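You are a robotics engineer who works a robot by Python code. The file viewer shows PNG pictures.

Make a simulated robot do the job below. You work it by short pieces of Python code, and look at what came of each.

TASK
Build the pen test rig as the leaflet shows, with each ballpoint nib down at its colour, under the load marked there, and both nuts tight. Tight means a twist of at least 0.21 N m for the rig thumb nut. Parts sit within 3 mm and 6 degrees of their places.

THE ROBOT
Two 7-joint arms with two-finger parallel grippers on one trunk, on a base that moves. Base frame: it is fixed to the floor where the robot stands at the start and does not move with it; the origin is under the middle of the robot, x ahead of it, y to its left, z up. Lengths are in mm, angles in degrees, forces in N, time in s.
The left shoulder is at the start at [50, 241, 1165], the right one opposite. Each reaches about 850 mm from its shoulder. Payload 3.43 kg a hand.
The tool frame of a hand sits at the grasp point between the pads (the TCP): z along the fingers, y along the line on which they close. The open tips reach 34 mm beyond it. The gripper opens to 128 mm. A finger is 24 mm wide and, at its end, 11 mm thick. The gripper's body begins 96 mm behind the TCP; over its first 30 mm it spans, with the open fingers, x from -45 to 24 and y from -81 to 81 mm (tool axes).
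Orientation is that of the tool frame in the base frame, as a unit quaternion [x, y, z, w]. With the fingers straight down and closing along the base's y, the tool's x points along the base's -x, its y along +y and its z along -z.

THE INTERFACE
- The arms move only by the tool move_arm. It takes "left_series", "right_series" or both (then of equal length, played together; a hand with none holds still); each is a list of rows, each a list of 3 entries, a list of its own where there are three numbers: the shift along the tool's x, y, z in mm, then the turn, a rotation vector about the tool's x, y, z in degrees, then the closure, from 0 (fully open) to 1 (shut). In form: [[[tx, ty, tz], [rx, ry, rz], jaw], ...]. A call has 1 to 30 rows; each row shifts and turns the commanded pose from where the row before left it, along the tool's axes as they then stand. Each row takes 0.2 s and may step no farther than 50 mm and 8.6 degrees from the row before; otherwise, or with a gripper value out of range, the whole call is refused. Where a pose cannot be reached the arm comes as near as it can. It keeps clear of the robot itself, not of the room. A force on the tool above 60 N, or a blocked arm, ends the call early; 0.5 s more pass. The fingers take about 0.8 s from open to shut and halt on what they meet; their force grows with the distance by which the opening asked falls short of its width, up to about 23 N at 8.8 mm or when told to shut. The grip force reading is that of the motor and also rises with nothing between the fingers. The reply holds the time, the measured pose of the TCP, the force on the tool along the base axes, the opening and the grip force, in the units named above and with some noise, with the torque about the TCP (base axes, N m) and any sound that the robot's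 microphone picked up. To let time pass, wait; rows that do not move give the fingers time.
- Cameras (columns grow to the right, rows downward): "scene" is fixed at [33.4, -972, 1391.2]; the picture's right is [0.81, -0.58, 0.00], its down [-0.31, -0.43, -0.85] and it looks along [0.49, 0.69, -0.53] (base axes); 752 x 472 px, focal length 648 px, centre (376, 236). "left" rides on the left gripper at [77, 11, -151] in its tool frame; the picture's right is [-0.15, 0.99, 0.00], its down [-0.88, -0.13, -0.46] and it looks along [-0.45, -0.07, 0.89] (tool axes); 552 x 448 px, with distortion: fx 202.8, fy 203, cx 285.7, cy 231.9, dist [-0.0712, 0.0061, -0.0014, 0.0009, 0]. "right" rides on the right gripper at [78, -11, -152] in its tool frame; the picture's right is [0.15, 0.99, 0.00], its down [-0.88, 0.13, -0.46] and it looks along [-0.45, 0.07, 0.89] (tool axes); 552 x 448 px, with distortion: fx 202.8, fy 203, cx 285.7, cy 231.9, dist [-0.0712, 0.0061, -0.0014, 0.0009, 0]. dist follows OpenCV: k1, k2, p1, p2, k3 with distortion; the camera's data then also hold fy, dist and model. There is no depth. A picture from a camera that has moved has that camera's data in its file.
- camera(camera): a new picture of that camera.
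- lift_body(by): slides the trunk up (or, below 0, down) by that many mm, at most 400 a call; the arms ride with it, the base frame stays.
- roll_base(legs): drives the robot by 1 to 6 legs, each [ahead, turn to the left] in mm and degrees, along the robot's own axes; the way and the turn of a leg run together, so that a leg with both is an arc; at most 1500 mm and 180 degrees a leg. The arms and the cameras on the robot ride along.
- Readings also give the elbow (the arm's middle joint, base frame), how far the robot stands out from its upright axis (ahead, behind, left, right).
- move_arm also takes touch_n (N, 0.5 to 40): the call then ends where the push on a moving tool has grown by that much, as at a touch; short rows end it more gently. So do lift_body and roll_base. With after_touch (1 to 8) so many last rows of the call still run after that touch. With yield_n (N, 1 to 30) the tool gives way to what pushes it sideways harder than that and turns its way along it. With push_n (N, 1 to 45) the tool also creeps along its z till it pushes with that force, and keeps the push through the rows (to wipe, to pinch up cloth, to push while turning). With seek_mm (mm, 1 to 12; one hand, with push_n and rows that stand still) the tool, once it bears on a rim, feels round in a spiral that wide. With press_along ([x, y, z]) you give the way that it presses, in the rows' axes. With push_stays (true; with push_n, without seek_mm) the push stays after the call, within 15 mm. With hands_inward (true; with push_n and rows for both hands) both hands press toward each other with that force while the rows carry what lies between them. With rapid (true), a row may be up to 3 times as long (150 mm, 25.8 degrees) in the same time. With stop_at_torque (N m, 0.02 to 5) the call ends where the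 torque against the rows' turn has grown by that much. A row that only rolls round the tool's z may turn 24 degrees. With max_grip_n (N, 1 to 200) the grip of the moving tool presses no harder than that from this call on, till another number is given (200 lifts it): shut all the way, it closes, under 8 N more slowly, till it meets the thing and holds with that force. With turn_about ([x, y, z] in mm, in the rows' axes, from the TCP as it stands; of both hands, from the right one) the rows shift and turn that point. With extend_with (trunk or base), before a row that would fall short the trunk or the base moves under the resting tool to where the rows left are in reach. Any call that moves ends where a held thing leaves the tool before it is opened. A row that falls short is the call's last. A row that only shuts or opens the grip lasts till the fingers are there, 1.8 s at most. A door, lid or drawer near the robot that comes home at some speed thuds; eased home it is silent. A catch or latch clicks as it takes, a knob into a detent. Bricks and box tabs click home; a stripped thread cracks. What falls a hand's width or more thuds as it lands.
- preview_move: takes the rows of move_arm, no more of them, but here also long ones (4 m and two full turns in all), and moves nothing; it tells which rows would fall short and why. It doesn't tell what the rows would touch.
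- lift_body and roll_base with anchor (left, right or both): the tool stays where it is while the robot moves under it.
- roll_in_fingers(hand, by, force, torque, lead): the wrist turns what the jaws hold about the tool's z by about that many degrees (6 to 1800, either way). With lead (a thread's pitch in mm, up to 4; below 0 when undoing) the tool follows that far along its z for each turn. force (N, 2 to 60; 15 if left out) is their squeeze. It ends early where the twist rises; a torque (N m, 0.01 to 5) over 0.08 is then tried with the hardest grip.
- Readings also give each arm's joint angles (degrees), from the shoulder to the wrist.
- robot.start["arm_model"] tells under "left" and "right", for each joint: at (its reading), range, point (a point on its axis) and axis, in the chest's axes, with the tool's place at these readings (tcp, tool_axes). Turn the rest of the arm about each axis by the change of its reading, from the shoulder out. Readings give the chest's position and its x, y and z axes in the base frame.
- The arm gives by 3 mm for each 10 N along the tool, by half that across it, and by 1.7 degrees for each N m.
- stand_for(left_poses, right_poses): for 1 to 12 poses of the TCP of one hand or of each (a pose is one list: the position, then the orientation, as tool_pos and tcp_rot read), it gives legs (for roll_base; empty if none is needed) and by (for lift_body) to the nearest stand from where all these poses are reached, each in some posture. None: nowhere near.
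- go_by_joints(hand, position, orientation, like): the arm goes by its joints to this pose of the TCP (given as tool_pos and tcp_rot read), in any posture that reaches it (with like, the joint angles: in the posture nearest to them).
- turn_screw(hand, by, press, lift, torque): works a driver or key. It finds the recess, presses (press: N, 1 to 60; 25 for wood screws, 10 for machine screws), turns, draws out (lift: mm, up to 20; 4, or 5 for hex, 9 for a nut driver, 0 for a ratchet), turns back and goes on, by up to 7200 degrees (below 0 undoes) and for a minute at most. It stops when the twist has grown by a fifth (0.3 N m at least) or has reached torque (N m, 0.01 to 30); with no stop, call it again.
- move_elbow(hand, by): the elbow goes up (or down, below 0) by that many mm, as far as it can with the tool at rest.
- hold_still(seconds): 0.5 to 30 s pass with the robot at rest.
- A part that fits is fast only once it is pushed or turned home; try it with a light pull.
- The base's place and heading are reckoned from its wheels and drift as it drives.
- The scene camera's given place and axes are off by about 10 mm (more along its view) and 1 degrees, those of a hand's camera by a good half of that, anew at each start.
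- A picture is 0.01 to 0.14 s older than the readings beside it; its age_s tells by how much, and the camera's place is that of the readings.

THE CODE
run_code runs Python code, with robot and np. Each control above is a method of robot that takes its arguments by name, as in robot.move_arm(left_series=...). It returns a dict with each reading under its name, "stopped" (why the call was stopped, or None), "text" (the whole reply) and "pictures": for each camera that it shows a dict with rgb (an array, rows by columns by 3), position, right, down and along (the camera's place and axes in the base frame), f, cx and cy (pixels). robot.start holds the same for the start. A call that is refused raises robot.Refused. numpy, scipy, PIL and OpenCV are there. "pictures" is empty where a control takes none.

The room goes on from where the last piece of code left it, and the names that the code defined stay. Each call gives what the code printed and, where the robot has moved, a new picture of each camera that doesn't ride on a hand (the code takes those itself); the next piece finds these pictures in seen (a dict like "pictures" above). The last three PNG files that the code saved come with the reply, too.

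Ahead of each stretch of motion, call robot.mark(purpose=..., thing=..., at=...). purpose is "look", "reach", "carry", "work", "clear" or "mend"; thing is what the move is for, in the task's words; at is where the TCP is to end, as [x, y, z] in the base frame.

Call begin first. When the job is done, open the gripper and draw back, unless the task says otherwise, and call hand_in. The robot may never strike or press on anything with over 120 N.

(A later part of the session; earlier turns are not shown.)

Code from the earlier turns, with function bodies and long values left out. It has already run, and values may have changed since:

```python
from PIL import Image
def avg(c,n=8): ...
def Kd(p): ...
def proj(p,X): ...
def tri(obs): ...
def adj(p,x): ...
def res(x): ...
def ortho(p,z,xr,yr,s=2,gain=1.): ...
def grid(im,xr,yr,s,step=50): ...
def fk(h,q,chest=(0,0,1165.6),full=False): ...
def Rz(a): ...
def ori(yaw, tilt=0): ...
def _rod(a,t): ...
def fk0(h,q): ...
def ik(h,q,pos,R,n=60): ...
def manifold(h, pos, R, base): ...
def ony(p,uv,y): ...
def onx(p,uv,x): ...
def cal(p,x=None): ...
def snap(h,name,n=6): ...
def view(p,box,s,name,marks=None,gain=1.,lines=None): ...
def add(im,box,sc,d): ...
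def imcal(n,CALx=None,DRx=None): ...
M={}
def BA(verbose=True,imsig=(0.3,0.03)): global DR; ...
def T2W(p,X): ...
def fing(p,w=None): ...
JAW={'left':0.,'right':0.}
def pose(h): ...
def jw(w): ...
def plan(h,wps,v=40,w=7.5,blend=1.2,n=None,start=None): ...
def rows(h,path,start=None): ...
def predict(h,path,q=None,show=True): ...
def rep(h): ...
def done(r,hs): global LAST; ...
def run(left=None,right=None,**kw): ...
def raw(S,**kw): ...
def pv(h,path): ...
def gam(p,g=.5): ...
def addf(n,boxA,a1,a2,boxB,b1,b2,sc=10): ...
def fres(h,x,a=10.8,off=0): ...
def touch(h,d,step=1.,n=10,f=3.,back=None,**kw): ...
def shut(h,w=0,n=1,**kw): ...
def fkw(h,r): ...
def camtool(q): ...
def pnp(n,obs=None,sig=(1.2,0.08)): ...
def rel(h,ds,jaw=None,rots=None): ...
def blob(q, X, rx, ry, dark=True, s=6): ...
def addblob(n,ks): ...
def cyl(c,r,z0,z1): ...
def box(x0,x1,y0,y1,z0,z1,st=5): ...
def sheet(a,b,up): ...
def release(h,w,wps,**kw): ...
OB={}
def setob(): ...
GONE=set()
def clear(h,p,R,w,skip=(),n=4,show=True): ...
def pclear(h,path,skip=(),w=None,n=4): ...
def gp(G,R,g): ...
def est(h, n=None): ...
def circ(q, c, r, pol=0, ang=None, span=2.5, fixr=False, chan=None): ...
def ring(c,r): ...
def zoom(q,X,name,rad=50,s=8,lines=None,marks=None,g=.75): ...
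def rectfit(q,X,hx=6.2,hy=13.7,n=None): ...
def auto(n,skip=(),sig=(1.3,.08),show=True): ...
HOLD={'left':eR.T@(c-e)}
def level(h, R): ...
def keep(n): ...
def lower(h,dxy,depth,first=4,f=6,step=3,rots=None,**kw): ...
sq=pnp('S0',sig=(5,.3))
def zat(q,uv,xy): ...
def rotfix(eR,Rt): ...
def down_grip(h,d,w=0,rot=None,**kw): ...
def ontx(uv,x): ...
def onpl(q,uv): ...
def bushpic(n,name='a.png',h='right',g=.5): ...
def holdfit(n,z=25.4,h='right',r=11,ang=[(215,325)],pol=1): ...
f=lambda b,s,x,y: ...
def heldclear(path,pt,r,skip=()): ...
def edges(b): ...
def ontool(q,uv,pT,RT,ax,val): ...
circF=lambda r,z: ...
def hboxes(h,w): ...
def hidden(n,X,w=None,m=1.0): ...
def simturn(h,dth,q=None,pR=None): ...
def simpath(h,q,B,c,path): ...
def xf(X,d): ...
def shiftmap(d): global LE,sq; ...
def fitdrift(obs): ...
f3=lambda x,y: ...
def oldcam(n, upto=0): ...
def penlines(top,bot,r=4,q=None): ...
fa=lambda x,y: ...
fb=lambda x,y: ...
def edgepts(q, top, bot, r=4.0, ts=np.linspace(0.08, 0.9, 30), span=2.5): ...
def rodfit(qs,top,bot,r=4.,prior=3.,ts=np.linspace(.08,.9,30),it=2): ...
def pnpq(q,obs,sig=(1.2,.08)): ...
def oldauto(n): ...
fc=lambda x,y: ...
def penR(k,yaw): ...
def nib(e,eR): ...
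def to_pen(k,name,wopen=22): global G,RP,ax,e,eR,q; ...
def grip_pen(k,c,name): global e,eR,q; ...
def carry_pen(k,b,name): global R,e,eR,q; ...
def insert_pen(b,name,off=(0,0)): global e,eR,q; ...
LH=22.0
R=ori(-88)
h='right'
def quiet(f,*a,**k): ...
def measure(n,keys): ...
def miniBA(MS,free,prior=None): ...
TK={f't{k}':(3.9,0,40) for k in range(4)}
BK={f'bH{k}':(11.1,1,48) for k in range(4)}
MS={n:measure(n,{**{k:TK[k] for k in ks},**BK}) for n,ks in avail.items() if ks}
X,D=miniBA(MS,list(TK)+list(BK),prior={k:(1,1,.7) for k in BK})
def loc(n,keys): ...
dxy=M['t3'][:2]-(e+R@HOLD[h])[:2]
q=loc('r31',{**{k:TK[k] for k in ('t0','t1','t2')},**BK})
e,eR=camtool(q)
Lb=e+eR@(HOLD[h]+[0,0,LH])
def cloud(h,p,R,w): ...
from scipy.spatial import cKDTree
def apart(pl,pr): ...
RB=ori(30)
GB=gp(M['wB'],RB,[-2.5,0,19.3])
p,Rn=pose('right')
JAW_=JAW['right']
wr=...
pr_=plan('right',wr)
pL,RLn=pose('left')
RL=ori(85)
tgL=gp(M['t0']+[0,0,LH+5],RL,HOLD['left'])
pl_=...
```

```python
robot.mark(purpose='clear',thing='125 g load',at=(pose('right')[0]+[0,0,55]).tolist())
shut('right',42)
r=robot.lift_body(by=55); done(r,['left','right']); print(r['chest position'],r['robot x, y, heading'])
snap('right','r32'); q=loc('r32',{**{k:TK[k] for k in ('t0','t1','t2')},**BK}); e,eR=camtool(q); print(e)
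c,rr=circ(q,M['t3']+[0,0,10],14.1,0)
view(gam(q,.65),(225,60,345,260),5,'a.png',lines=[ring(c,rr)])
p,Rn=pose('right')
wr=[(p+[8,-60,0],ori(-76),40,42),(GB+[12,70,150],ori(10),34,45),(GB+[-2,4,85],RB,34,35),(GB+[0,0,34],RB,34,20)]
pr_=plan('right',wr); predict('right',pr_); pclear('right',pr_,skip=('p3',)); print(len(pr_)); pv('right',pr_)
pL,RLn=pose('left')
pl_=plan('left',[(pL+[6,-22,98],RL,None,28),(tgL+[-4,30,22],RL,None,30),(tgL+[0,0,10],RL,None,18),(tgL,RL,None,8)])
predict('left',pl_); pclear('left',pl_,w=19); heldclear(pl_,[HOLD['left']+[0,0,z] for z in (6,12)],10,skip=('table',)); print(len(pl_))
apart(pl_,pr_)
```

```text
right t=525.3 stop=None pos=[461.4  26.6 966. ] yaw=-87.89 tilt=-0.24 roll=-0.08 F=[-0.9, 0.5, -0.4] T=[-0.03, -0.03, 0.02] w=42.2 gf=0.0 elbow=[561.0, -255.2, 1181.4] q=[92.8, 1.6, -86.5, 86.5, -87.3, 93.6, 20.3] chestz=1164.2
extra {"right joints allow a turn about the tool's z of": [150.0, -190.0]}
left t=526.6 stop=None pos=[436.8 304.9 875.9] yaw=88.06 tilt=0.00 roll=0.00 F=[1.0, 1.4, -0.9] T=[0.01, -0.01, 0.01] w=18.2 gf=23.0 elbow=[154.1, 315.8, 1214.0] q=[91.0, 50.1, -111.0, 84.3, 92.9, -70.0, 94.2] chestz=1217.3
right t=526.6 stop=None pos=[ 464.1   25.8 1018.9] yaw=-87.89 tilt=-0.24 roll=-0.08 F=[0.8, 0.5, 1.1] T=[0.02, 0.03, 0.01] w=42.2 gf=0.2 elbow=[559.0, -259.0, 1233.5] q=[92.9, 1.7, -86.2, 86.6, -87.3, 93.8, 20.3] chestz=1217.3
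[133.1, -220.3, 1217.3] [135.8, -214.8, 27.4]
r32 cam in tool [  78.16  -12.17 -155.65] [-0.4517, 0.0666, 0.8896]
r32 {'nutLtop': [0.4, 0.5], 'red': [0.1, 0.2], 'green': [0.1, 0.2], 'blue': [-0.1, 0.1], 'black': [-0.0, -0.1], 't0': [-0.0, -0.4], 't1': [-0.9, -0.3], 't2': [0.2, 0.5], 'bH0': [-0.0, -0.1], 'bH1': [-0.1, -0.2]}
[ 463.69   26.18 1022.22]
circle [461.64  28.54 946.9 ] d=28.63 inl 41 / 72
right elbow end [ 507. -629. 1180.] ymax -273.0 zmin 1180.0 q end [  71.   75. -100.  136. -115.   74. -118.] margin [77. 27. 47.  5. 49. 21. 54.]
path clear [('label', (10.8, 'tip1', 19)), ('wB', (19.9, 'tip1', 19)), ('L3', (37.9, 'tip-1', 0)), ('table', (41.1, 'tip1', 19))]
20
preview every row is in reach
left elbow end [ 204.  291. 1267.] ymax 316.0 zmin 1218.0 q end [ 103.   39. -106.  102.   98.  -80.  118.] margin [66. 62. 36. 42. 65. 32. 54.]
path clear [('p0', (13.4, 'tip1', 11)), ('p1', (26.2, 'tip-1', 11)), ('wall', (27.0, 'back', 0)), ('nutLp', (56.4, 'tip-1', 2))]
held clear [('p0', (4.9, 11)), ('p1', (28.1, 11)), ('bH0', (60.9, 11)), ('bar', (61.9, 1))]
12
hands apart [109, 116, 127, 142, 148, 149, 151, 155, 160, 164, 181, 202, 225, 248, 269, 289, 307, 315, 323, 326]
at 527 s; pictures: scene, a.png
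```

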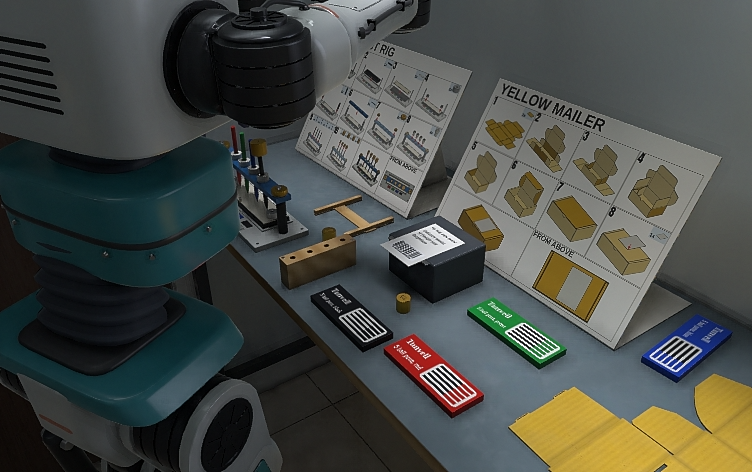

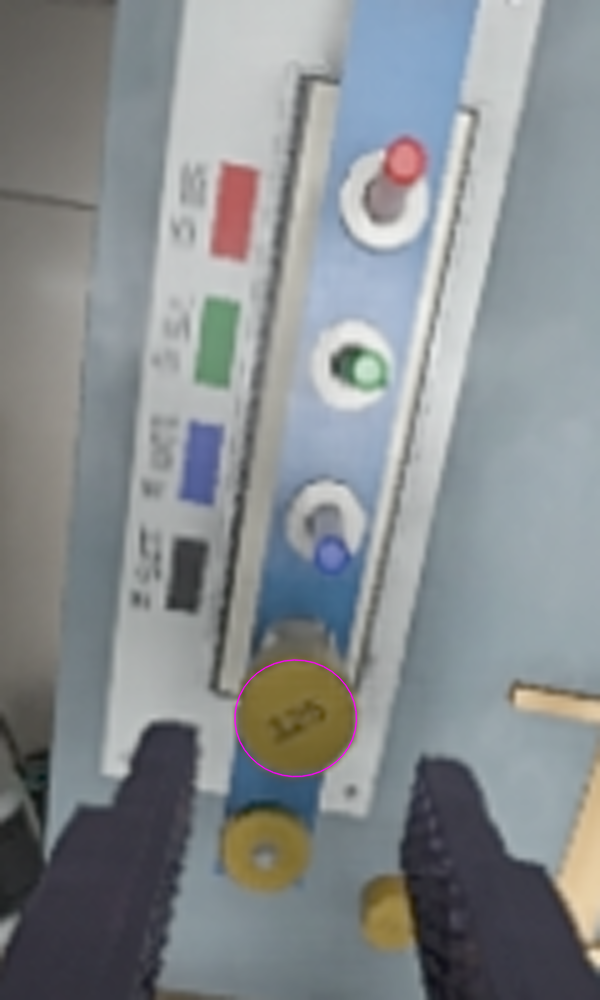

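```python
robot.mark(purpose='carry',thing='50 g load',at=(tgL-[0,0,17]).tolist())
run(left=pl_,right=pr_)
h='left'; snap(h,'l76'); ql=loc('l76',{**{k:TK[k] for k in ('t1','t2')},**{k:BK[k] for k in ('bH1','bH2')}}); el,elR=camtool(ql); print(el,rotfix(elR,RL),est(h,'l76')[0])
Lb=el+elR@(HOLD[h]+[0,0,LH]); print('load bottom',Lb,'off',Lb-M['t0']); c,rr=circ(ql,Lb+[0,0,LH],9.4,0,span=1.5); print(elR.T@(c-el))
c3,r3=circ(ql,M['t3']+[0,0,10],14.1,0)
L=[ring(Lb+[0,0,22],9.4),ring(Lb,9.6),ring(c3,r3)]
for k in range(3): L+=penlines(M[f't{k}'],M[f'bH{k}'],q=ql)
view(gam(ql,.65),(215,30,345,250),5,'a.png',lines=L)
snap('right','r33'); q=auto('r33',skip=('wB',)); e,eR=camtool(q); print(e,rotfix(eR,RB),est('right','r33')[0])
cB,rB=circ(q,M['wB'],11,0)
zoom(q,cB,'b.png',rad=45,s=9,g=.7,lines=[ring(cB,rB)])
```

```text
left t=531.0 stop=None pos=[462.3 145.7 984.7] yaw=84.73 tilt=-0.23 roll=-0.25 F=[0.8, 0.7, -0.1] T=[-0.01, 0.0, 0.02] w=18.2 gf=23.5 elbow=[204.3, 293.2, 1268.1] q=[101.5, 39.6, -105.0, 102.3, 97.2, -80.6, 118.3] chestz=1222.3
right t=531.0 stop=None pos=[ 511.5 -342.4  857.9] yaw=30.13 tilt=-0.25 roll=-0.05 F=[-0.8, -0.3, -0.3] T=[0.02, 0.02, -0.02] w=34.2 gf=0.2 elbow=[506.2, -629.0, 1178.9] q=[67.8, 74.5, -97.1, 135.8, -115.1, 75.3, -117.9] chestz=1222.3
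extra {"left joints allow a turn about the tool's z of": [290.0, -50.0], "right joints allow a turn about the tool's z of": [290.0, -50.0]}
l76 cam in tool [  76.96   12.68 -150.75] [-0.452, -0.0672, 0.8896]
l76 {'scr_FR': [0.2, -0.1], 'red': [0.1, 0.1], 'green': [-0.2, -0.0], 'blue': [-0.1, -0.1], 'black': [0.1, 0.1], 't2': [-0.1, -0.0], 'bH1': [-0.2, -0.2], 'bH2': [0.2, 0.3]}
[461.73 144.77 985.  ] [0.18 0.26 0.42] [461.35 145.37 984.95]
load bottom [461.99 145.44 943.3 ] off [-0.63  0.1   6.4 ]
circle [461.97 145.44 965.3 ] d=17.89 inl 53 / 72
[-0.74 -0.08 19.7 ]
circle [460.91  29.71 946.9 ] d=28.00 inl 65 / 72
r33 cam in tool [  76.23  -10.4  -153.16] [-0.4511, 0.0674, 0.89]
r33 corr [-0.17 -0.21 -0.81] {'scr_FL': [-0.3, 0.1], 'scr_FR': [0.4, -0.2], 'red': [-0.0, -0.0], 'green': [-0.0, 0.0], 'blue': [-0.1, 0.0], 'black': [0.0, 0.0]}
[ 512.41 -341.33  858.13] [ 0.3  -0.19 -0.32] [ 511.83 -341.95  858.81]
circle [ 516.06 -340.35  801.53] d=22.10 inl 58 / 72
box (np.int64(239), np.int64(169), np.int64(329), np.int64(259)) scale 9
at 531 s; pictures: scene, a.png, b.png
```

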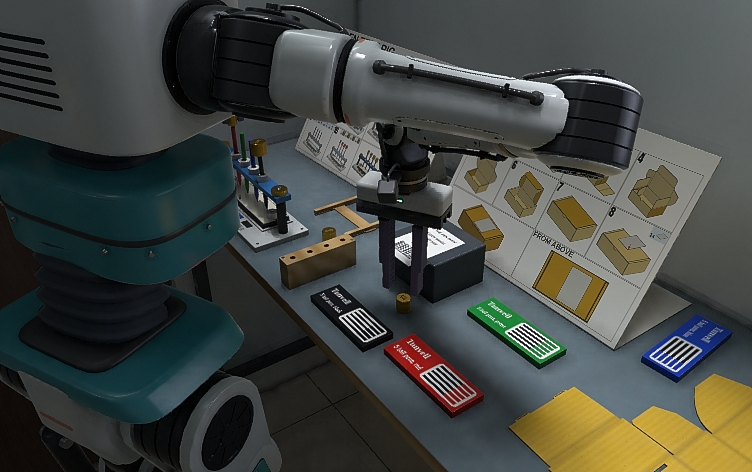

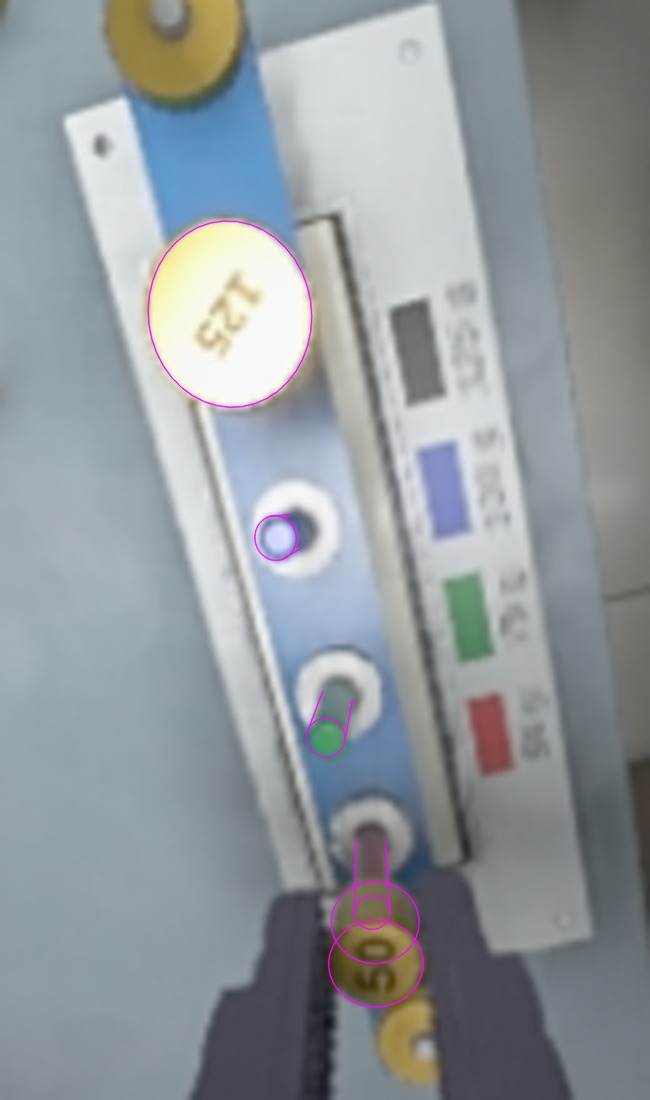

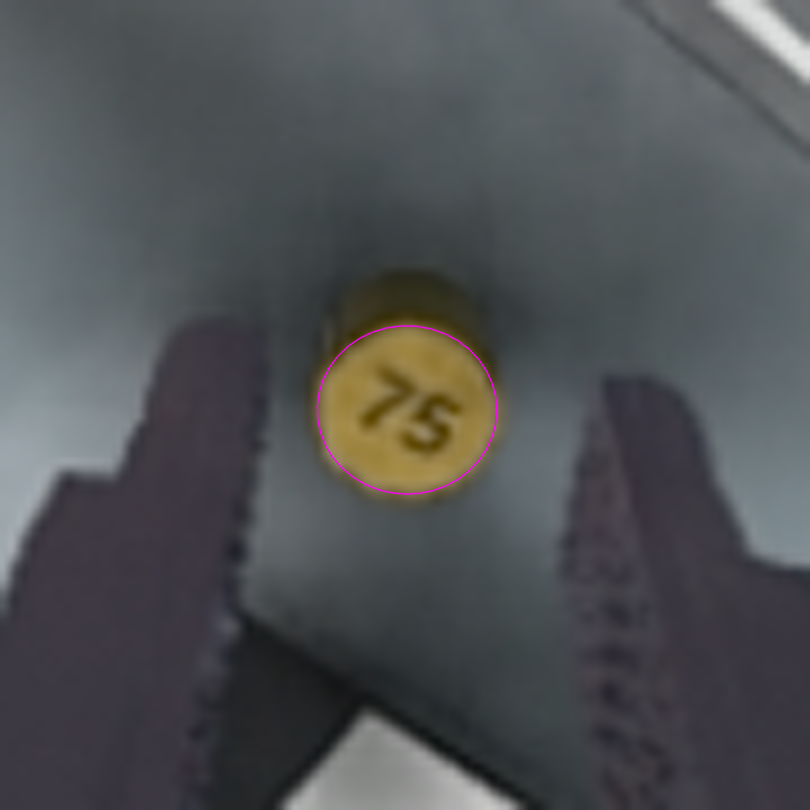

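```python
Ssc=avg('scene',12); sq2=dict(sq); sq2['rgb']=Ssc['rgb']
def outl(q,c,r,z0,z1):
    return penlines(np.r_[c[:2],z1],np.r_[c[:2],z0],r,q)
L=outl(sq2,M['bH3'],14.5,925,947)+outl(sq2,M['bH3'],4,804.5,925)[:2]+outl(sq2,M['bH2'],4,804.5,936.9)+outl(sq2,M['bH1'],4,804.5,936.9)
Image.fromarray(np.hstack([view(gam(sq2,.6),(222,110,300,240),8,None,lines=L),view(gam(sq2,.6),(222,110,300,240),8,None)])).save('a.png')
u=proj(q,M['bH3'])[0]; print(u)
b=(int(u[0])-60,int(u[1])-50,min(552,int(u[0])+70),int(u[1])+80)
L=outl(q,M['bH3'],14.5,925,947)+outl(q,M['bH3'],4,804.5,925)[:2]+outl(q,M['bH2'],4,804.5,936.9)+outl(q,M['bH1'],4,804.5,936.9)
view(gam(q,.7),b,9,'b.png',lines=L); view(gam(q,.7),b,9,'c.png')
q32=loc('r32',{**{k:TK[k] for k in ('t0','t1','t2')},**BK}); c32,_=circ(q32,[461.6,28.5,946.9],14.1,0)
print(tri([(q32,proj(q32,c32)[0]),(ql,proj(ql,c3)[0])]))
```

```text
[521.8  366.35]
r32 {'nutLtop': [0.4, 0.5], 'red': [0.1, 0.2], 'green': [0.1, 0.2], 'blue': [-0.1, 0.1], 'black': [-0.0, -0.1], 't0': [-0.0, -0.4], 't1': [-0.9, -0.3], 't2': [0.2, 0.5], 'bH0': [-0.0, -0.1], 'bH1': [-0.1, -0.2]}
circle [461.65  28.59 946.9 ] d=28.64 inl 41 / 72
(array([460.86,  30.7 , 953.17]), [[-0.4, -0.1], [-0.5, 0.0]])
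at 531 s; pictures: a.png, b.png, c.png
```

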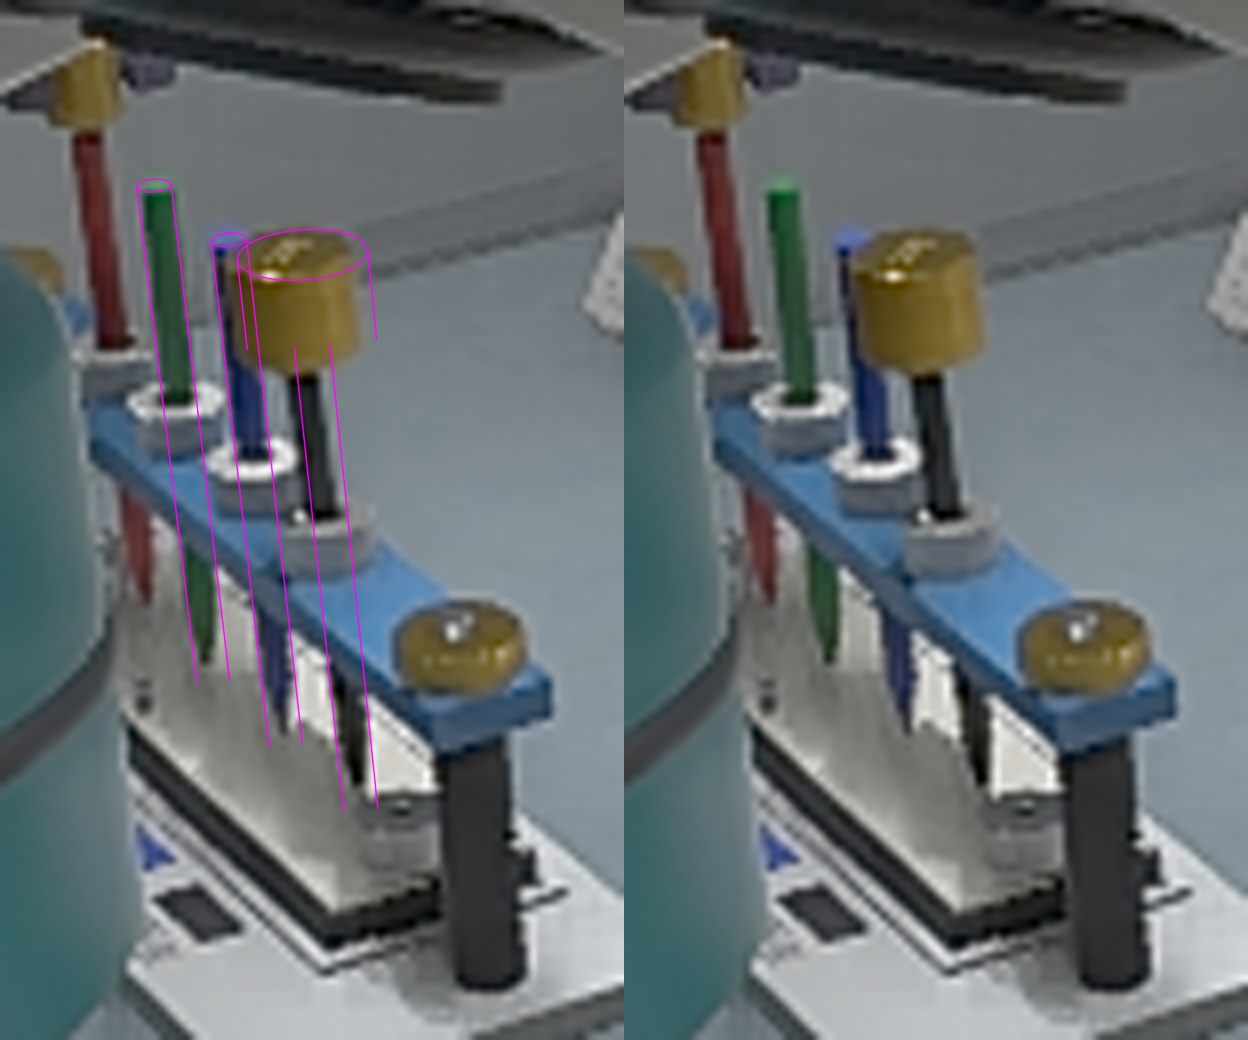

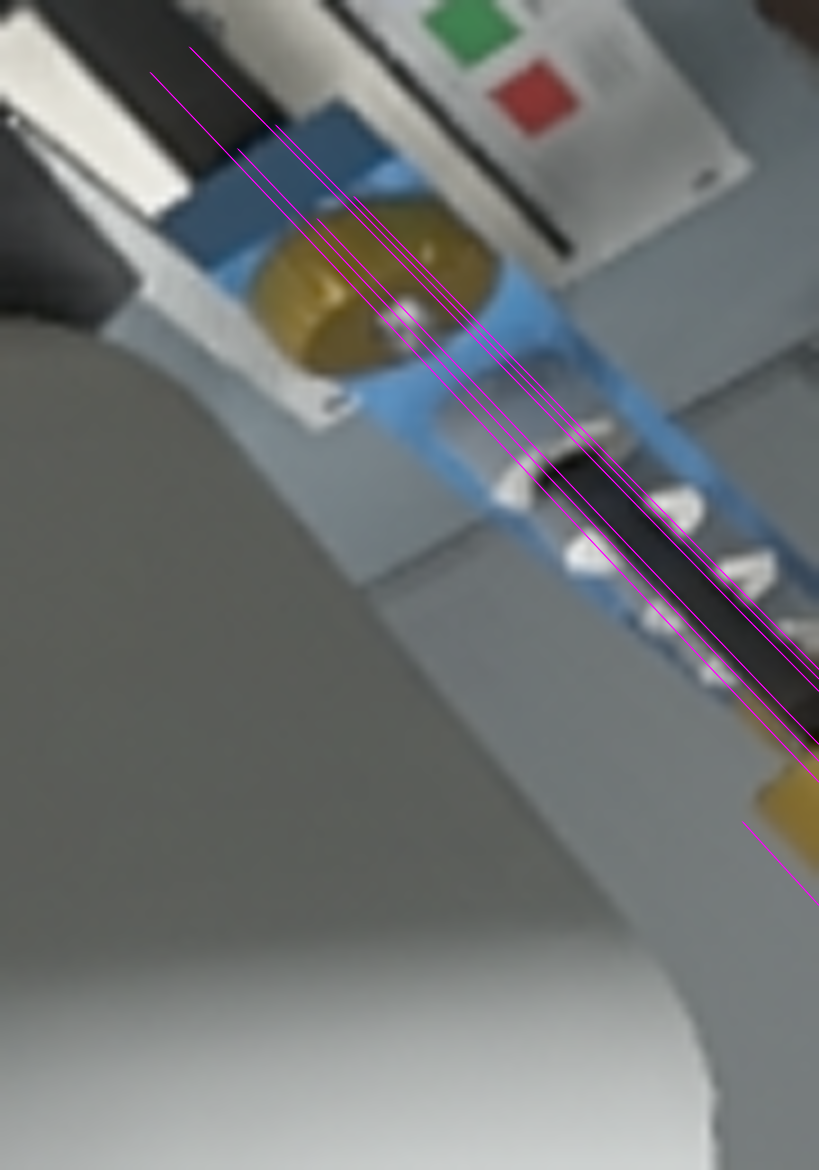

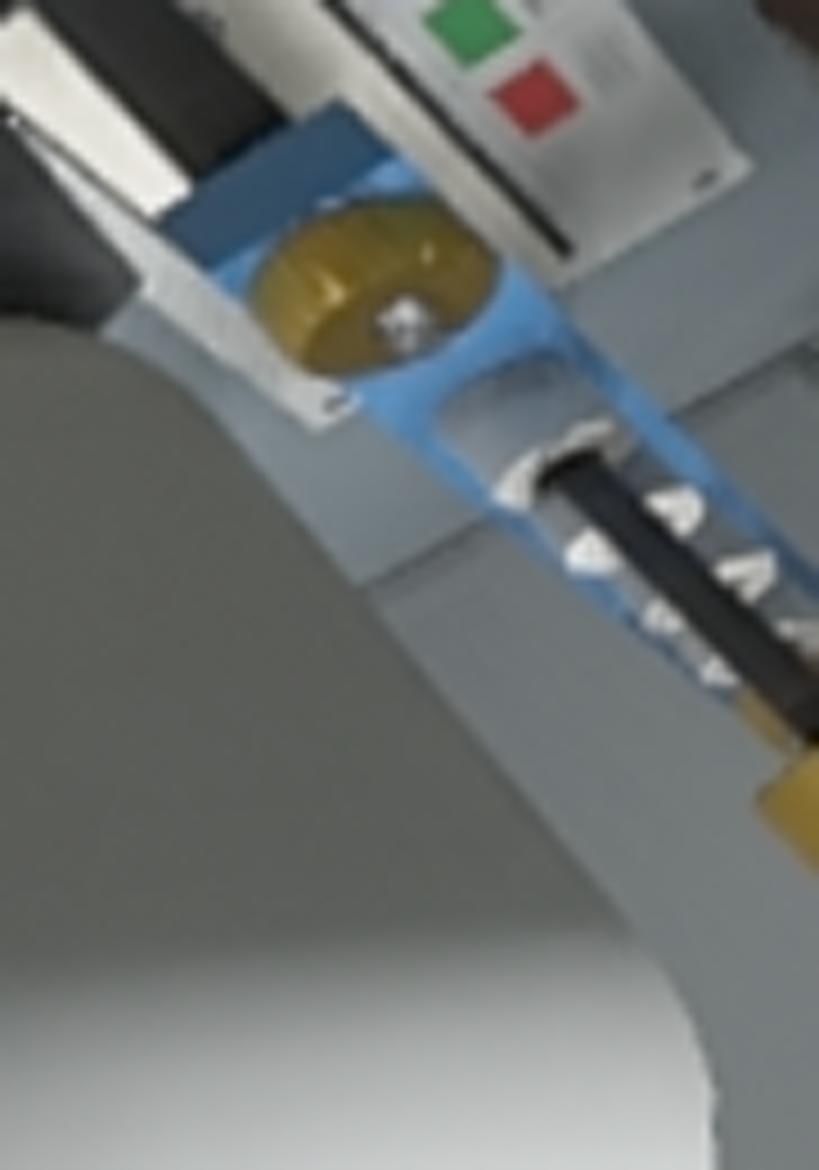

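```python
h='left'
r=lower(h,(0.7,-0.2),22,first=2.5,f=3,step=2.2,rots=[rotfix(elR,RL)])
snap(h,'l77'); ql=loc('l77',{**{k:TK[k] for k in ('t1','t2')},**{k:BK[k] for k in ('bH1','bH2')}}); el,elR=camtool(ql); print(el,rotfix(elR,RL),est(h,'l77')[0])
Lb=el+elR@(HOLD[h]+[0,0,LH]); print('load bottom',Lb,'off',Lb-M['t0']); c,rr=circ(ql,Lb+[0,0,LH],9.4,0,span=1.5); print(elR.T@(c-el))
c3,r3=circ(ql,[460.9,29.7,946.9],14.1,0)
L=[ring(Lb+[0,0,22],9.4),ring(Lb,9.6),ring(c3,r3)]
for k in range(3): L+=penlines(M[f't{k}'],M[f'bH{k}'],q=ql)
view(gam(ql,.65),(215,10,345,250),5,'a.png',lines=L)
```

```text
left t=533.5 stop=stopped in row 10 (left hand): the force on the tool changed by as much as was asked; the commanded pose now lies on the row's line, as far along as the tool got pos=[463.5 143.6 966.1] yaw=85.22 tilt=0.15 roll=0.33 F=[0.2, -0.2, 0.1] T=[0.04, -0.01, -0.01] w=18.2 gf=23.1 elbow=[209.7, 291.9, 1263.1] q=[100.1, 38.6, -106.7, 101.5, 95.8, -78.6, 119.1] chestz=1222.2
extra {"left joints allow a turn about the tool's z of": [290.0, -50.0], 'stopped in row 10 (left hand)': "the force on the tool changed by as much as was asked; the commanded pose now lies on the row's line, as far along as the tool got"}
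l77 cam in tool [  75.27   11.6  -150.83] [-0.4497, -0.0678, 0.8906]
l77 {'scr_FR': [0.1, -0.1], 'scr_BR': [0.0, -0.1], 'red': [0.0, 0.1], 'green': [-0.2, 0.0], 'blue': [-0.2, -0.1], 'black': [0.1, 0.1], 't2': [-0.0, -0.1], 'bH2': [0.1, 0.2]}
[463.11 144.04 966.38] [-0.1  -0.2  -0.17] [463.36 144.32 966.19]
load bottom [463.03 144.91 924.68] off [  0.41  -0.42 -12.22]
circle [463.06 144.83 946.68] d=17.87 inl 58 / 72
[-0.75  0.04 19.7 ]
circle [460.85  29.94 946.9 ] d=27.93 inl 63 / 72
at 533 s; pictures: scene, a.png
```

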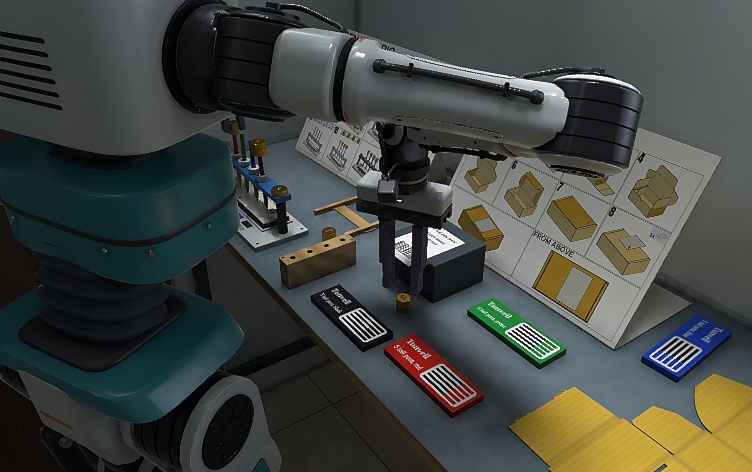

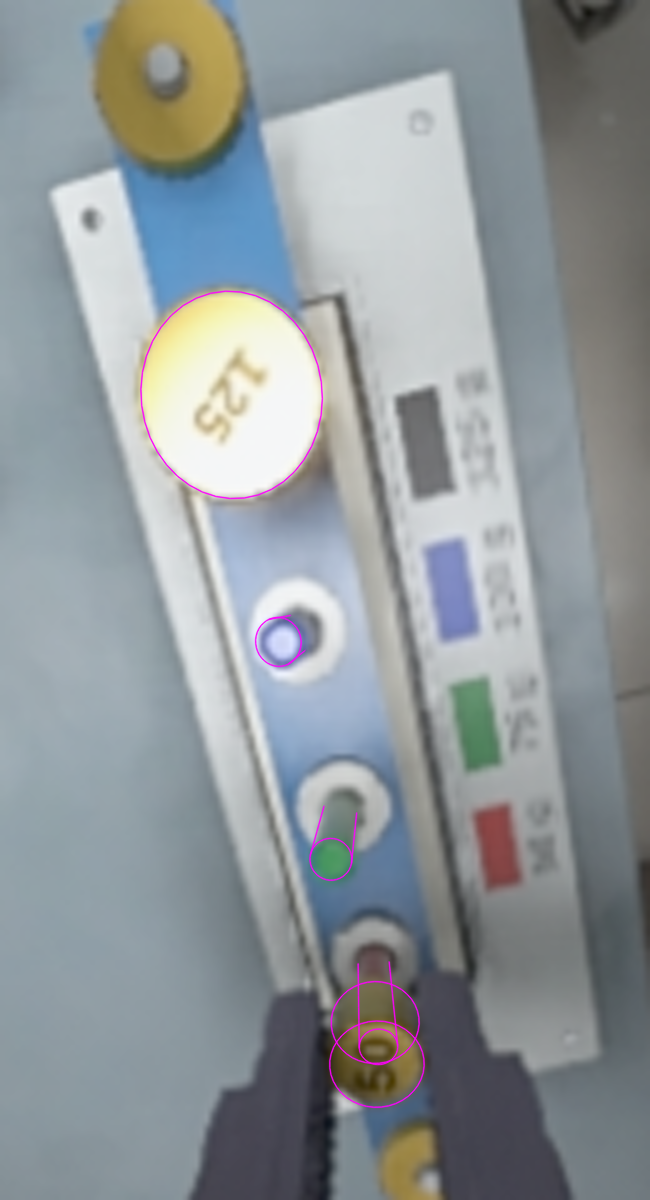

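```python
dd=gp(cB,RB,[-2.5,0,19.3])-e; print(dd)
robot.mark(purpose='reach',thing='75 g load',at=gp(cB,RB,[-2.5,0,19.3]).tolist())
SR=rel('right',[dd*[.7,.7,.3],dd*[.3,.3,.35],dd*[0,0,.22],dd*[0,0,.13]],rots=[rotfix(eR,RB)])+[[[0,0,0],[0,0,0],JAW['right']]]+[[[0,0,0],[0,0,0],1.0]]
raw({'left':[[[0,0,0],[0,0,0],jw(32)]],'right':SR})
snap('left','l78'); ql=loc('l78',{**{k:TK[k] for k in ('t1','t2')},**{k:BK[k] for k in ('bH1','bH2')}}); el,elR=camtool(ql); print(el)
HT={k:np.r_[M[f'H{k}'][:2]+[0.45,0.25],946.6] for k in range(4)}
c0,r0=circ(ql,HT[0],9.0,0,span=3); c3,r3=circ(ql,[460.9,29.7,946.9],14.1,0); print('off',c0-HT[0],c3-HT[3])
zoom(ql,HT[0],'a.png',rad=35,s=12,g=.65,lines=[ring(c0,r0),ring(HT[0],9.0)])
snap('right','r34'); q=auto('r34',skip=('wB',)); e,eR=camtool(q); print(e,rotfix(eR,RB),est('right','r34')[0])
c,rr=circ(q,cB,11,0); HOLD['right']=eR.T@(c-e); print(HOLD['right'])
zoom(q,cB,'b.png',rad=35,s=12,g=.7,lines=[ring(c,rr),ring(c-[0,0,22],rr)])
```

```text
[  1.49  -0.26 -37.29]
left t=535.2 stop=None pos=[463.5 143.7 966.1] yaw=85.22 tilt=0.15 roll=0.33 F=[-0.5, 0.0, 0.1] T=[-0.02, -0.01, -0.01] w=32.0 gf=0.1 elbow=[209.7, 291.9, 1263.1] q=[100.1, 38.6, -106.7, 101.6, 95.8, -78.6, 119.1] chestz=1222.2
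right t=535.2 stop=None pos=[ 514.  -342.6  820.9] yaw=29.80 tilt=-0.03 roll=-0.11 F=[-0.5, 0.4, 0.0] T=[0.0, -0.01, -0.01] w=22.0 gf=22.7 elbow=[509.3, -619.6, 1171.1] q=[63.1, 72.1, -99.5, 131.4, -120.8, 70.4, -117.1] chestz=1222.2
extra {"left joints allow a turn about the tool's z of": [290.0, -50.0], "right joints allow a turn about the tool's z of": [290.0, -60.0]}
l78 cam in tool [  75.37   11.59 -150.83] [-0.4496, -0.0678, 0.8906]
l78 {'scr_FR': [0.1, -0.1], 'scr_BR': [0.1, -0.0], 'red': [0.1, 0.1], 'green': [-0.2, -0.0], 'blue': [-0.2, -0.1], 'black': [0.1, 0.1], 't1': [-0.6, 0.0], 't2': [0.1, -0.1], 'bH2': [0.1, 0.2]}
[463.26 144.05 966.29]
circle [463.42 144.94 946.6 ] d=17.82 inl 58 / 72
circle [460.86  29.98 946.9 ] d=27.92 inl 68 / 72
off [ 0.81 -1.12  0.  ] [-2.23  3.92  0.3 ]
box (np.int64(256), np.int64(188), np.int64(326), np.int64(258)) scale 12
r34 cam in tool [  76.27  -12.21 -152.14] [-0.4503, 0.0661, 0.8905]
r34 corr [-1.    0.19  0.46] {'green': [-0.1, 0.0], 'blue': [-0.0, -0.0], 'black': [0.1, -0.0]}
[ 514.78 -342.62  821.36] [ 0.16 -0.06  0.1 ] [ 514.42 -342.78  820.92]
circle [ 517.09 -341.18  801.53] d=22.06 inl 60 / 72
[-2.76  0.14 19.81]
box (np.int64(251), np.int64(192), np.int64(321), np.int64(262)) scale 12
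at 535 s; pictures: scene, a.png, b.png
```

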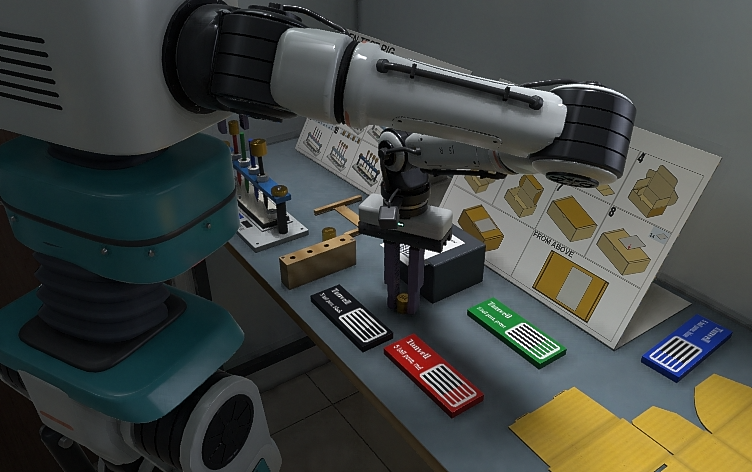

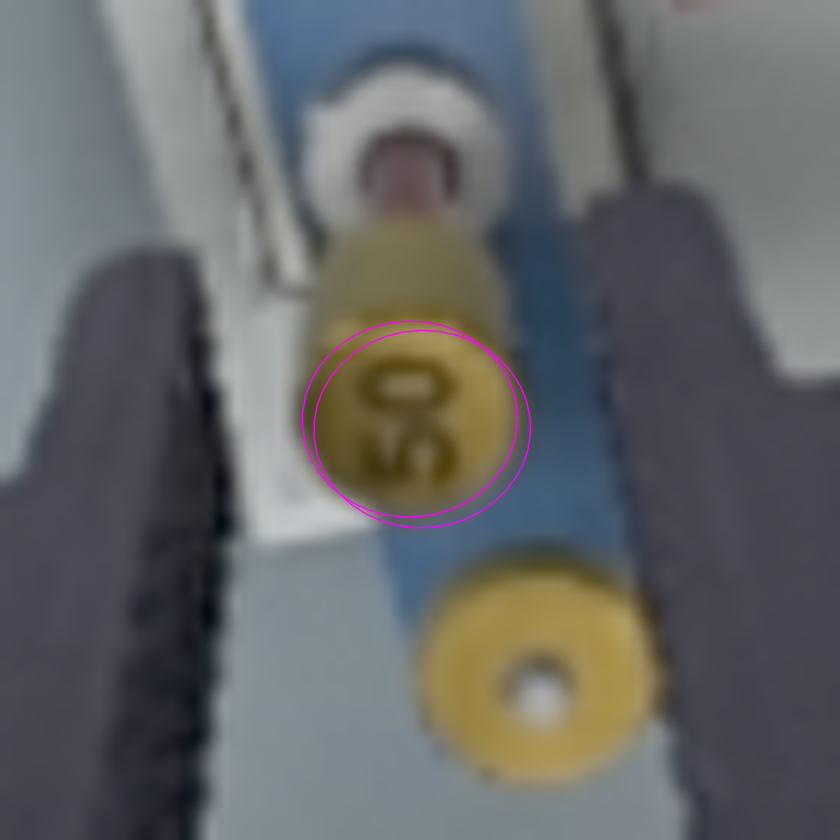

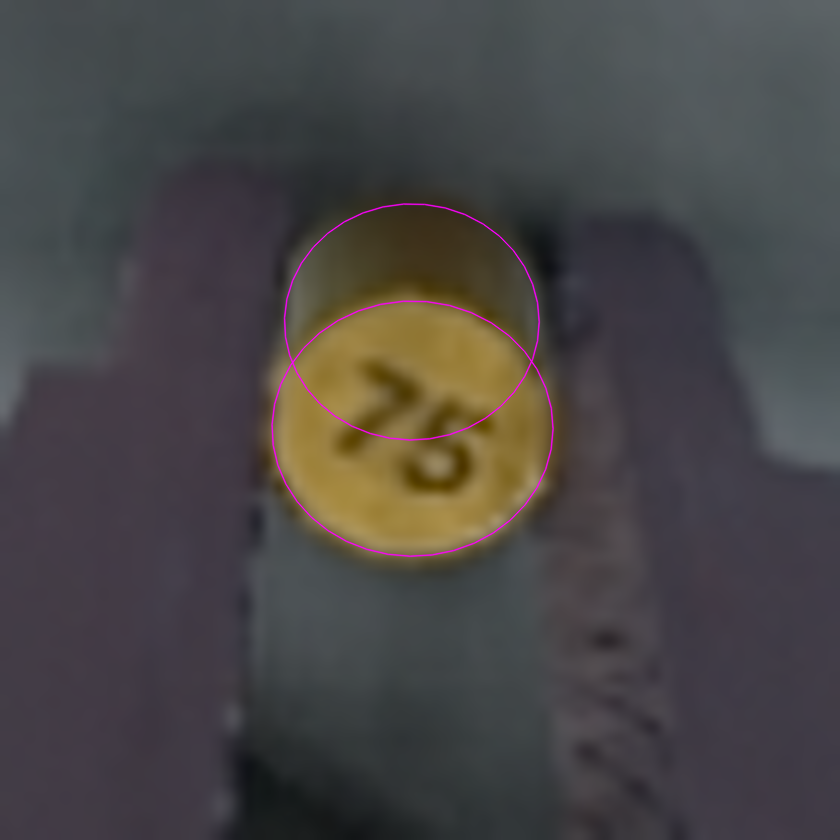

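```python
OB['L3']=cyl([461,29.5,0],14.6,924,947.5); OB['L0']=cyl(M['t0'],9.8,924,947.5); GONE.add('wB'); setob()
HOLD['right']=np.array([-2.55,0.1,19.5]); R=ori(-82); p,Rn=pose('right')
tg=gp(M['t1']+[0,0,LH+5],R,HOLD['right'])
pr_=plan('right',[(p+[-2,-1,12],Rn,None,12),(p+[-11,-4,36],Rn,None,18),(p+[-12,-1,76],Rn,None,26),(np.array([497,-275,965.]),ori(14),None,42),(np.array([472,-40,1008.]),ori(-50),None,45),(tg+[0,-14,22],R,None,40),(tg+[0,0,9],R,None,18),(tg,R,None,8)])
predict('right',pr_); pclear('right',pr_,w=22); heldclear(pr_,[HOLD['right']+[0,0,z] for z in (6,11,16)],11.5,skip=('table',)); print(len(pr_)); pv('right',pr_)
pL,RLn=pose('left'); PKL=np.array([555,285,1055.])
pl_=plan('left',[(pL+[0,0,38],RLn,34,22),(pL+[22,40,66],ori(72),40,35),(PKL,ori(30),40,35)]); predict('left',pl_); pclear('left',pl_,skip=('p0',))
apart(pl_,pr_)
robot.mark(purpose='carry',thing='75 g load',at=(tg-[0,0,17]).tolist())
```

```text
right elbow end [ 505. -190. 1205.] ymax -189.0 zmin 1169.0 q end [ 86. -15. -85.  60. -96.  93.   4.] margin [82.  8. 48.  3. 44. 18. 55.]
path clear [('label', (7.6, 'fing1', 0)), ('table', (11.9, 'tip1', 0)), ('p1', (13.7, 'tip-1', 22)), ('L0', (16.4, 'tip1', 22))]
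held clear [('p1', (-0.6, 22)), ('label', (10.7, 3)), ('L3', (13.0, 17)), ('L0', (18.7, 22))]
23
preview right hand would fall short: row 19, 20, 21, 22 (row 19: the arm would meet the other arm; short by 19.0 mm and 5.0 degrees; no clear posture reaches the last pose from here; it does with the base 100.0 mm ahead and 0.0 to the left; it does with the tool turned by [24.0, -18.0, 0.0] degrees about the base axes; with extend_with the robot looks for a place from which the rows are in reach)
left elbow end [ 256.  258. 1276.] ymax 291.0 zmin 1265.0 q end [ 102.   28. -100.   54.  101.  -92.   29.] margin [65. 51. 41. 43. 63. 23. 53.]
path clear [('L0', (5.6, 'tip1', 0)), ('p1', (25.2, 'tip-1', 0)), ('wall', (29.1, 'body', 10)), ('bH0', (59.5, 'tip1', 0))]
hands apart [325, 326, 338, 358, 367, 356, 349, 349, 346, 342, 324, 296, 270, 241, 204, 167, 129, 92, 56, 25, 10, 15, 18]
at 535 s; pictures: scene
```

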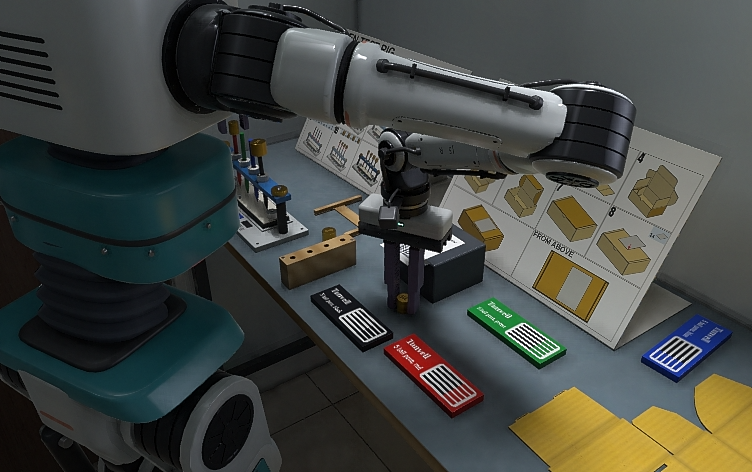

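```python
PKL=np.array([565,288,1060.])
pl_=plan('left',[(pL+[0,0,38],RLn,34,22),(pL+[22,40,66],ori(68),40,35),(PKL,ori(0),40,35)]); predict('left',pl_); pclear('left',pl_,skip=('p0',))
apart(pl_,pr_)
run(left=pl_,right=pr_)
h='right'; snap(h,'r35'); q=loc('r35',{'bH0':BK['bH0']}); e,eR=camtool(q); print(e,rotfix(eR,R),est(h,'r35')[0])
Lb=e+eR@(HOLD[h]+[0,0,LH]); print('load bottom',Lb,'off',Lb-M['t1']); c,rr=circ(q,Lb+[0,0,LH],11,0,span=1.5); print(eR.T@(c-e))
c0,r0=circ(q,HT[0],9.3,0,span=3); print('off L0',c0-HT[0])
view(gam(q,.65),(225,100,345,290),5,'a.png',lines=[ring(Lb+[0,0,22],11),ring(Lb,11.3),ring(c0,r0)]+penlines(M['t1'],M['bH1'],q=q))
snap('left','l79'); ql=auto('l79'); 
view(gam(ql,.65),(20,80,240,260),5,'b.png',lines=[ring(Lb+[0,0,22],11),ring(Lb,11.3),ring(c0,r0)]+penlines(M['t1'],M['bH1'],q=ql)+penlines(M['t2'],M['bH2'],q=ql))
```

```text
left elbow end [ 268.  249. 1274.] ymax 291.0 zmin 1265.0 q end [101.  25. -99.  49. 100. -94.  -4.] margin [65. 48. 41. 43. 63. 21. 53.]
path clear [('L0', (5.6, 'tip1', 0)), ('p1', (25.2, 'tip-1', 0)), ('wall', (39.9, 'back', 14)), ('bH0', (59.8, 'tip1', 0))]
hands apart [325, 326, 336, 353, 358, 343, 332, 325, 315, 306, 288, 271, 255, 242, 223, 198, 169, 136, 107, 77, 62, 60, 61]
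left t=540.2 stop=None pos=[ 564.6  288.5 1060.3] yaw=0.23 tilt=0.11 roll=-0.11 F=[-0.2, -0.1, 0.0] T=[0.02, -0.01, 0.02] w=39.1 gf=0.1 elbow=[265.1, 247.5, 1270.0] q=[100.7, 25.5, -97.4, 49.6, 99.2, -94.1, -3.3] chestz=1220.7
right t=540.2 stop=None pos=[460.9 107.2 983.9] yaw=-81.81 tilt=-0.24 roll=0.10 F=[0.3, 0.6, -0.5] T=[0.04, -0.05, 0.01] w=22.0 gf=23.2 elbow=[508.0, -190.5, 1210.6] q=[87.3, -14.4, -86.1, 60.9, -94.5, 92.6, 4.3] chestz=1220.7
extra {"left joints allow a turn about the tool's z of": [160.0, -180.0], "right joints allow a turn about the tool's z of": [170.0, -170.0]}
r35 cam in tool [  78.37   -9.87 -152.39] [-0.4549, 0.0639, 0.8882]
r35 {'scr_FL': [-0.0, 0.0], 'scr_FR': [0.0, -0.3], 'scr_BL': [0.1, -0.1], 'nutLtop': [0.2, 0.0], 'red': [-0.3, -0.0], 'green': [-0.1, 0.2], 'blue': [-0.1, 0.1]}
[462.58 107.74 985.55] [-0.06 -0.06 -0.25] [461.89 107.24 984.42]
load bottom [463.   105.27 944.05] off [-0.23 -0.03  7.15]
circle [462.45 105.42 966.05] d=22.37 inl 62 / 72
[-2.3  -0.44 19.5 ]
circle [464.73 143.88 946.6 ] d=18.83 inl 60 / 72
off L0 [ 2.12 -2.18  0.  ]
l79 cam in tool [  77.55   11.81 -150.68] [-0.4504, -0.066, 0.8903]
l79 corr [ 0.4  -0.11  0.14] {'red': [0.1, -0.0], 'green': [-0.1, 0.0], 'blue': [-0.0, 0.0]}
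at 540 s; pictures: scene, a.png, b.png
```

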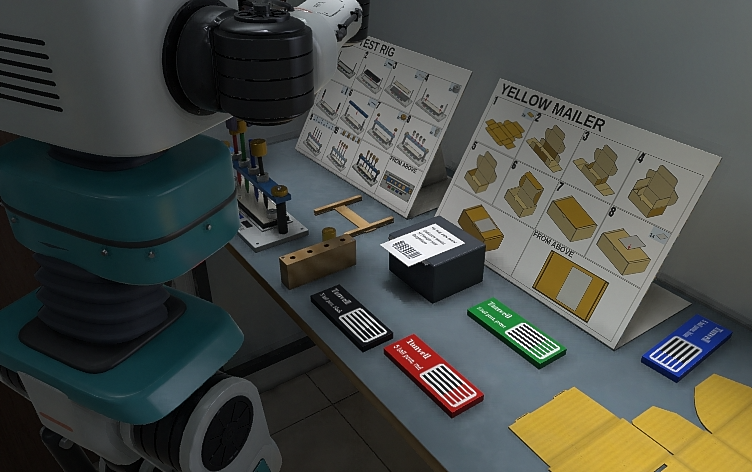

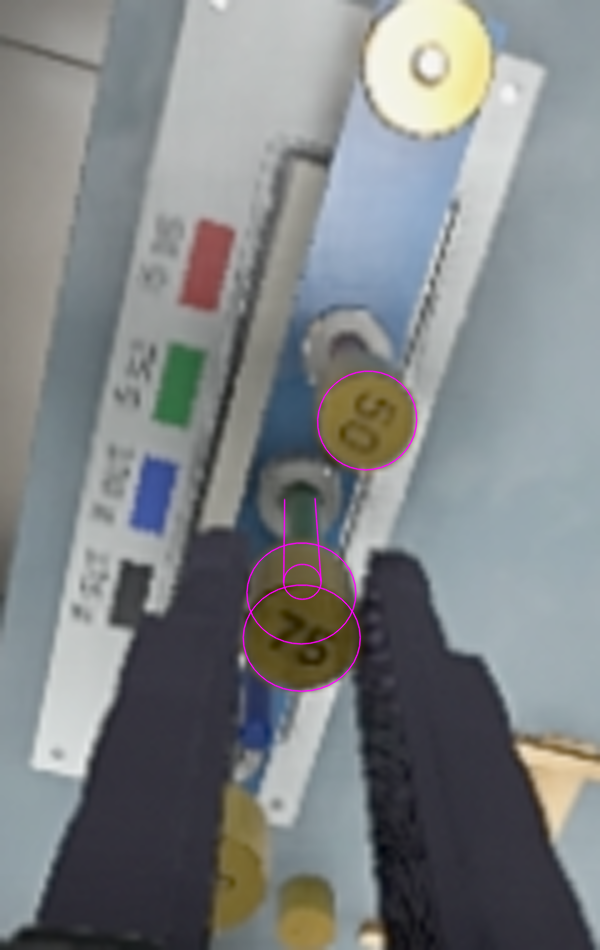

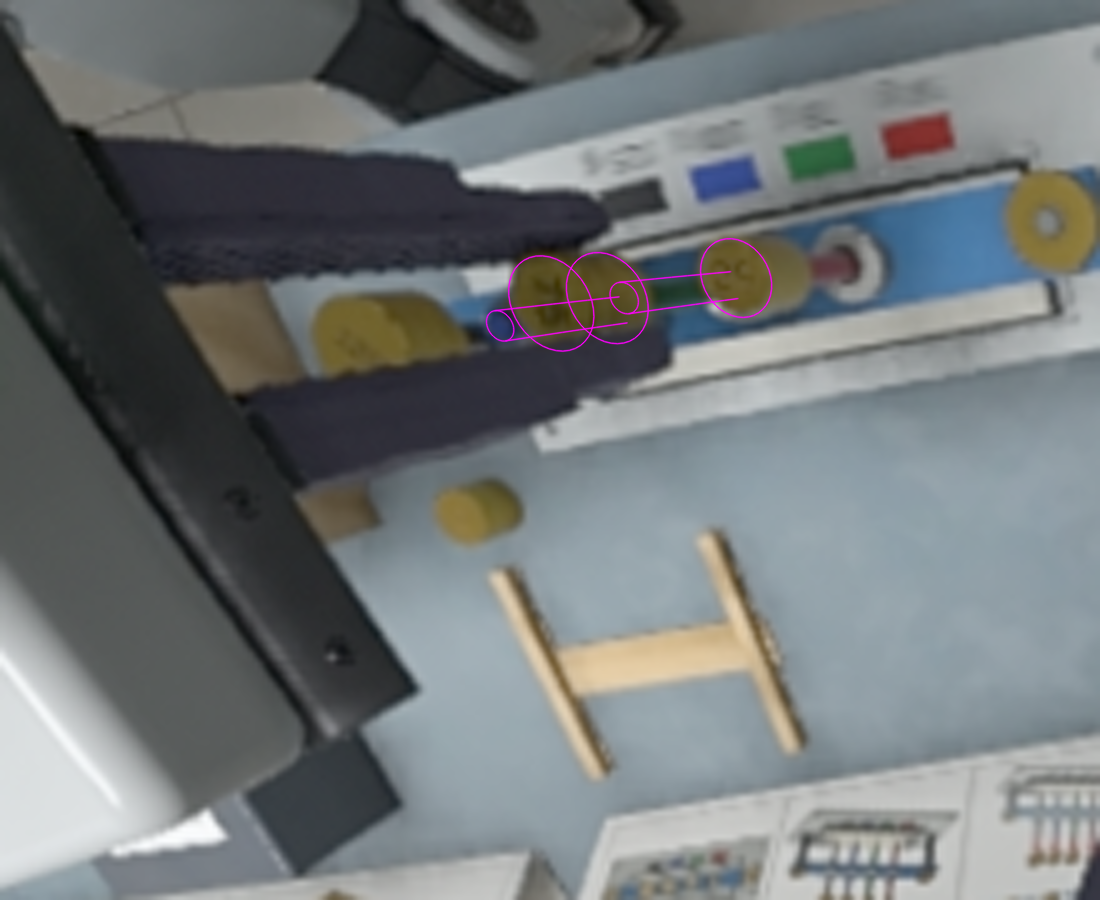

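```python
r=lower(h,(0.4,0.0),23,first=3,f=3,step=2.2)
snap(h,'r36'); q=loc('r36',{'bH0':BK['bH0']}); e,eR=camtool(q); print(e,rotfix(eR,R),est(h,'r36')[0])
Lb=e+eR@(HOLD[h]+[0,0,LH]); print('load bottom',Lb,'off',Lb-M['t1'])
c0,r0=circ(q,c0,9.3,0,span=3); print('off L0',c0-HT[0])
view(gam(q,.65),(225,100,345,290),5,'a.png',lines=[ring(Lb+[0,0,22],11),ring(Lb,11.3),ring(c0,r0)])
```

```text
right t=542.7 stop=stopped in row 10 (right hand): the force on the tool changed by as much as was asked; the commanded pose now lies on the row's line, as far along as the tool got pos=[461.7 107.4 966.3] yaw=-81.81 tilt=-0.24 roll=0.10 F=[-0.7, 0.7, 0.7] T=[0.01, -0.01, 0.01] w=22.0 gf=22.5 elbow=[504.0, -189.8, 1197.8] q=[85.7, -14.5, -87.5, 60.6, -95.5, 91.0, 4.0] chestz=1220.6
extra {"right joints allow a turn about the tool's z of": [170.0, -170.0], 'stopped in row 10 (right hand)': "the force on the tool changed by as much as was asked; the commanded pose now lies on the row's line, as far along as the tool got"}
r36 cam in tool [  78.39  -10.67 -153.7 ] [-0.4529, 0.067, 0.8891]
r36 {'scr_FL': [0.1, 0.1], 'scr_FR': [-0.2, -0.2], 'scr_BL': [0.0, 0.0], 'nutLtop': [0.3, 0.0], 'red': [-0.3, -0.1], 'green': [0.1, 0.1], 'blue': [-0.1, 0.0]}
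[462.79 107.6  968.29] [-0.17  0.07 -0.24] [462.45 107.57 967.18]
load bottom [463.31 105.21 926.78] off [  0.08  -0.09 -10.12]
circle [464.37 143.27 946.6 ] d=19.08 inl 57 / 72
off L0 [ 1.76 -2.78  0.  ]
at 543 s; pictures: scene, a.png
```

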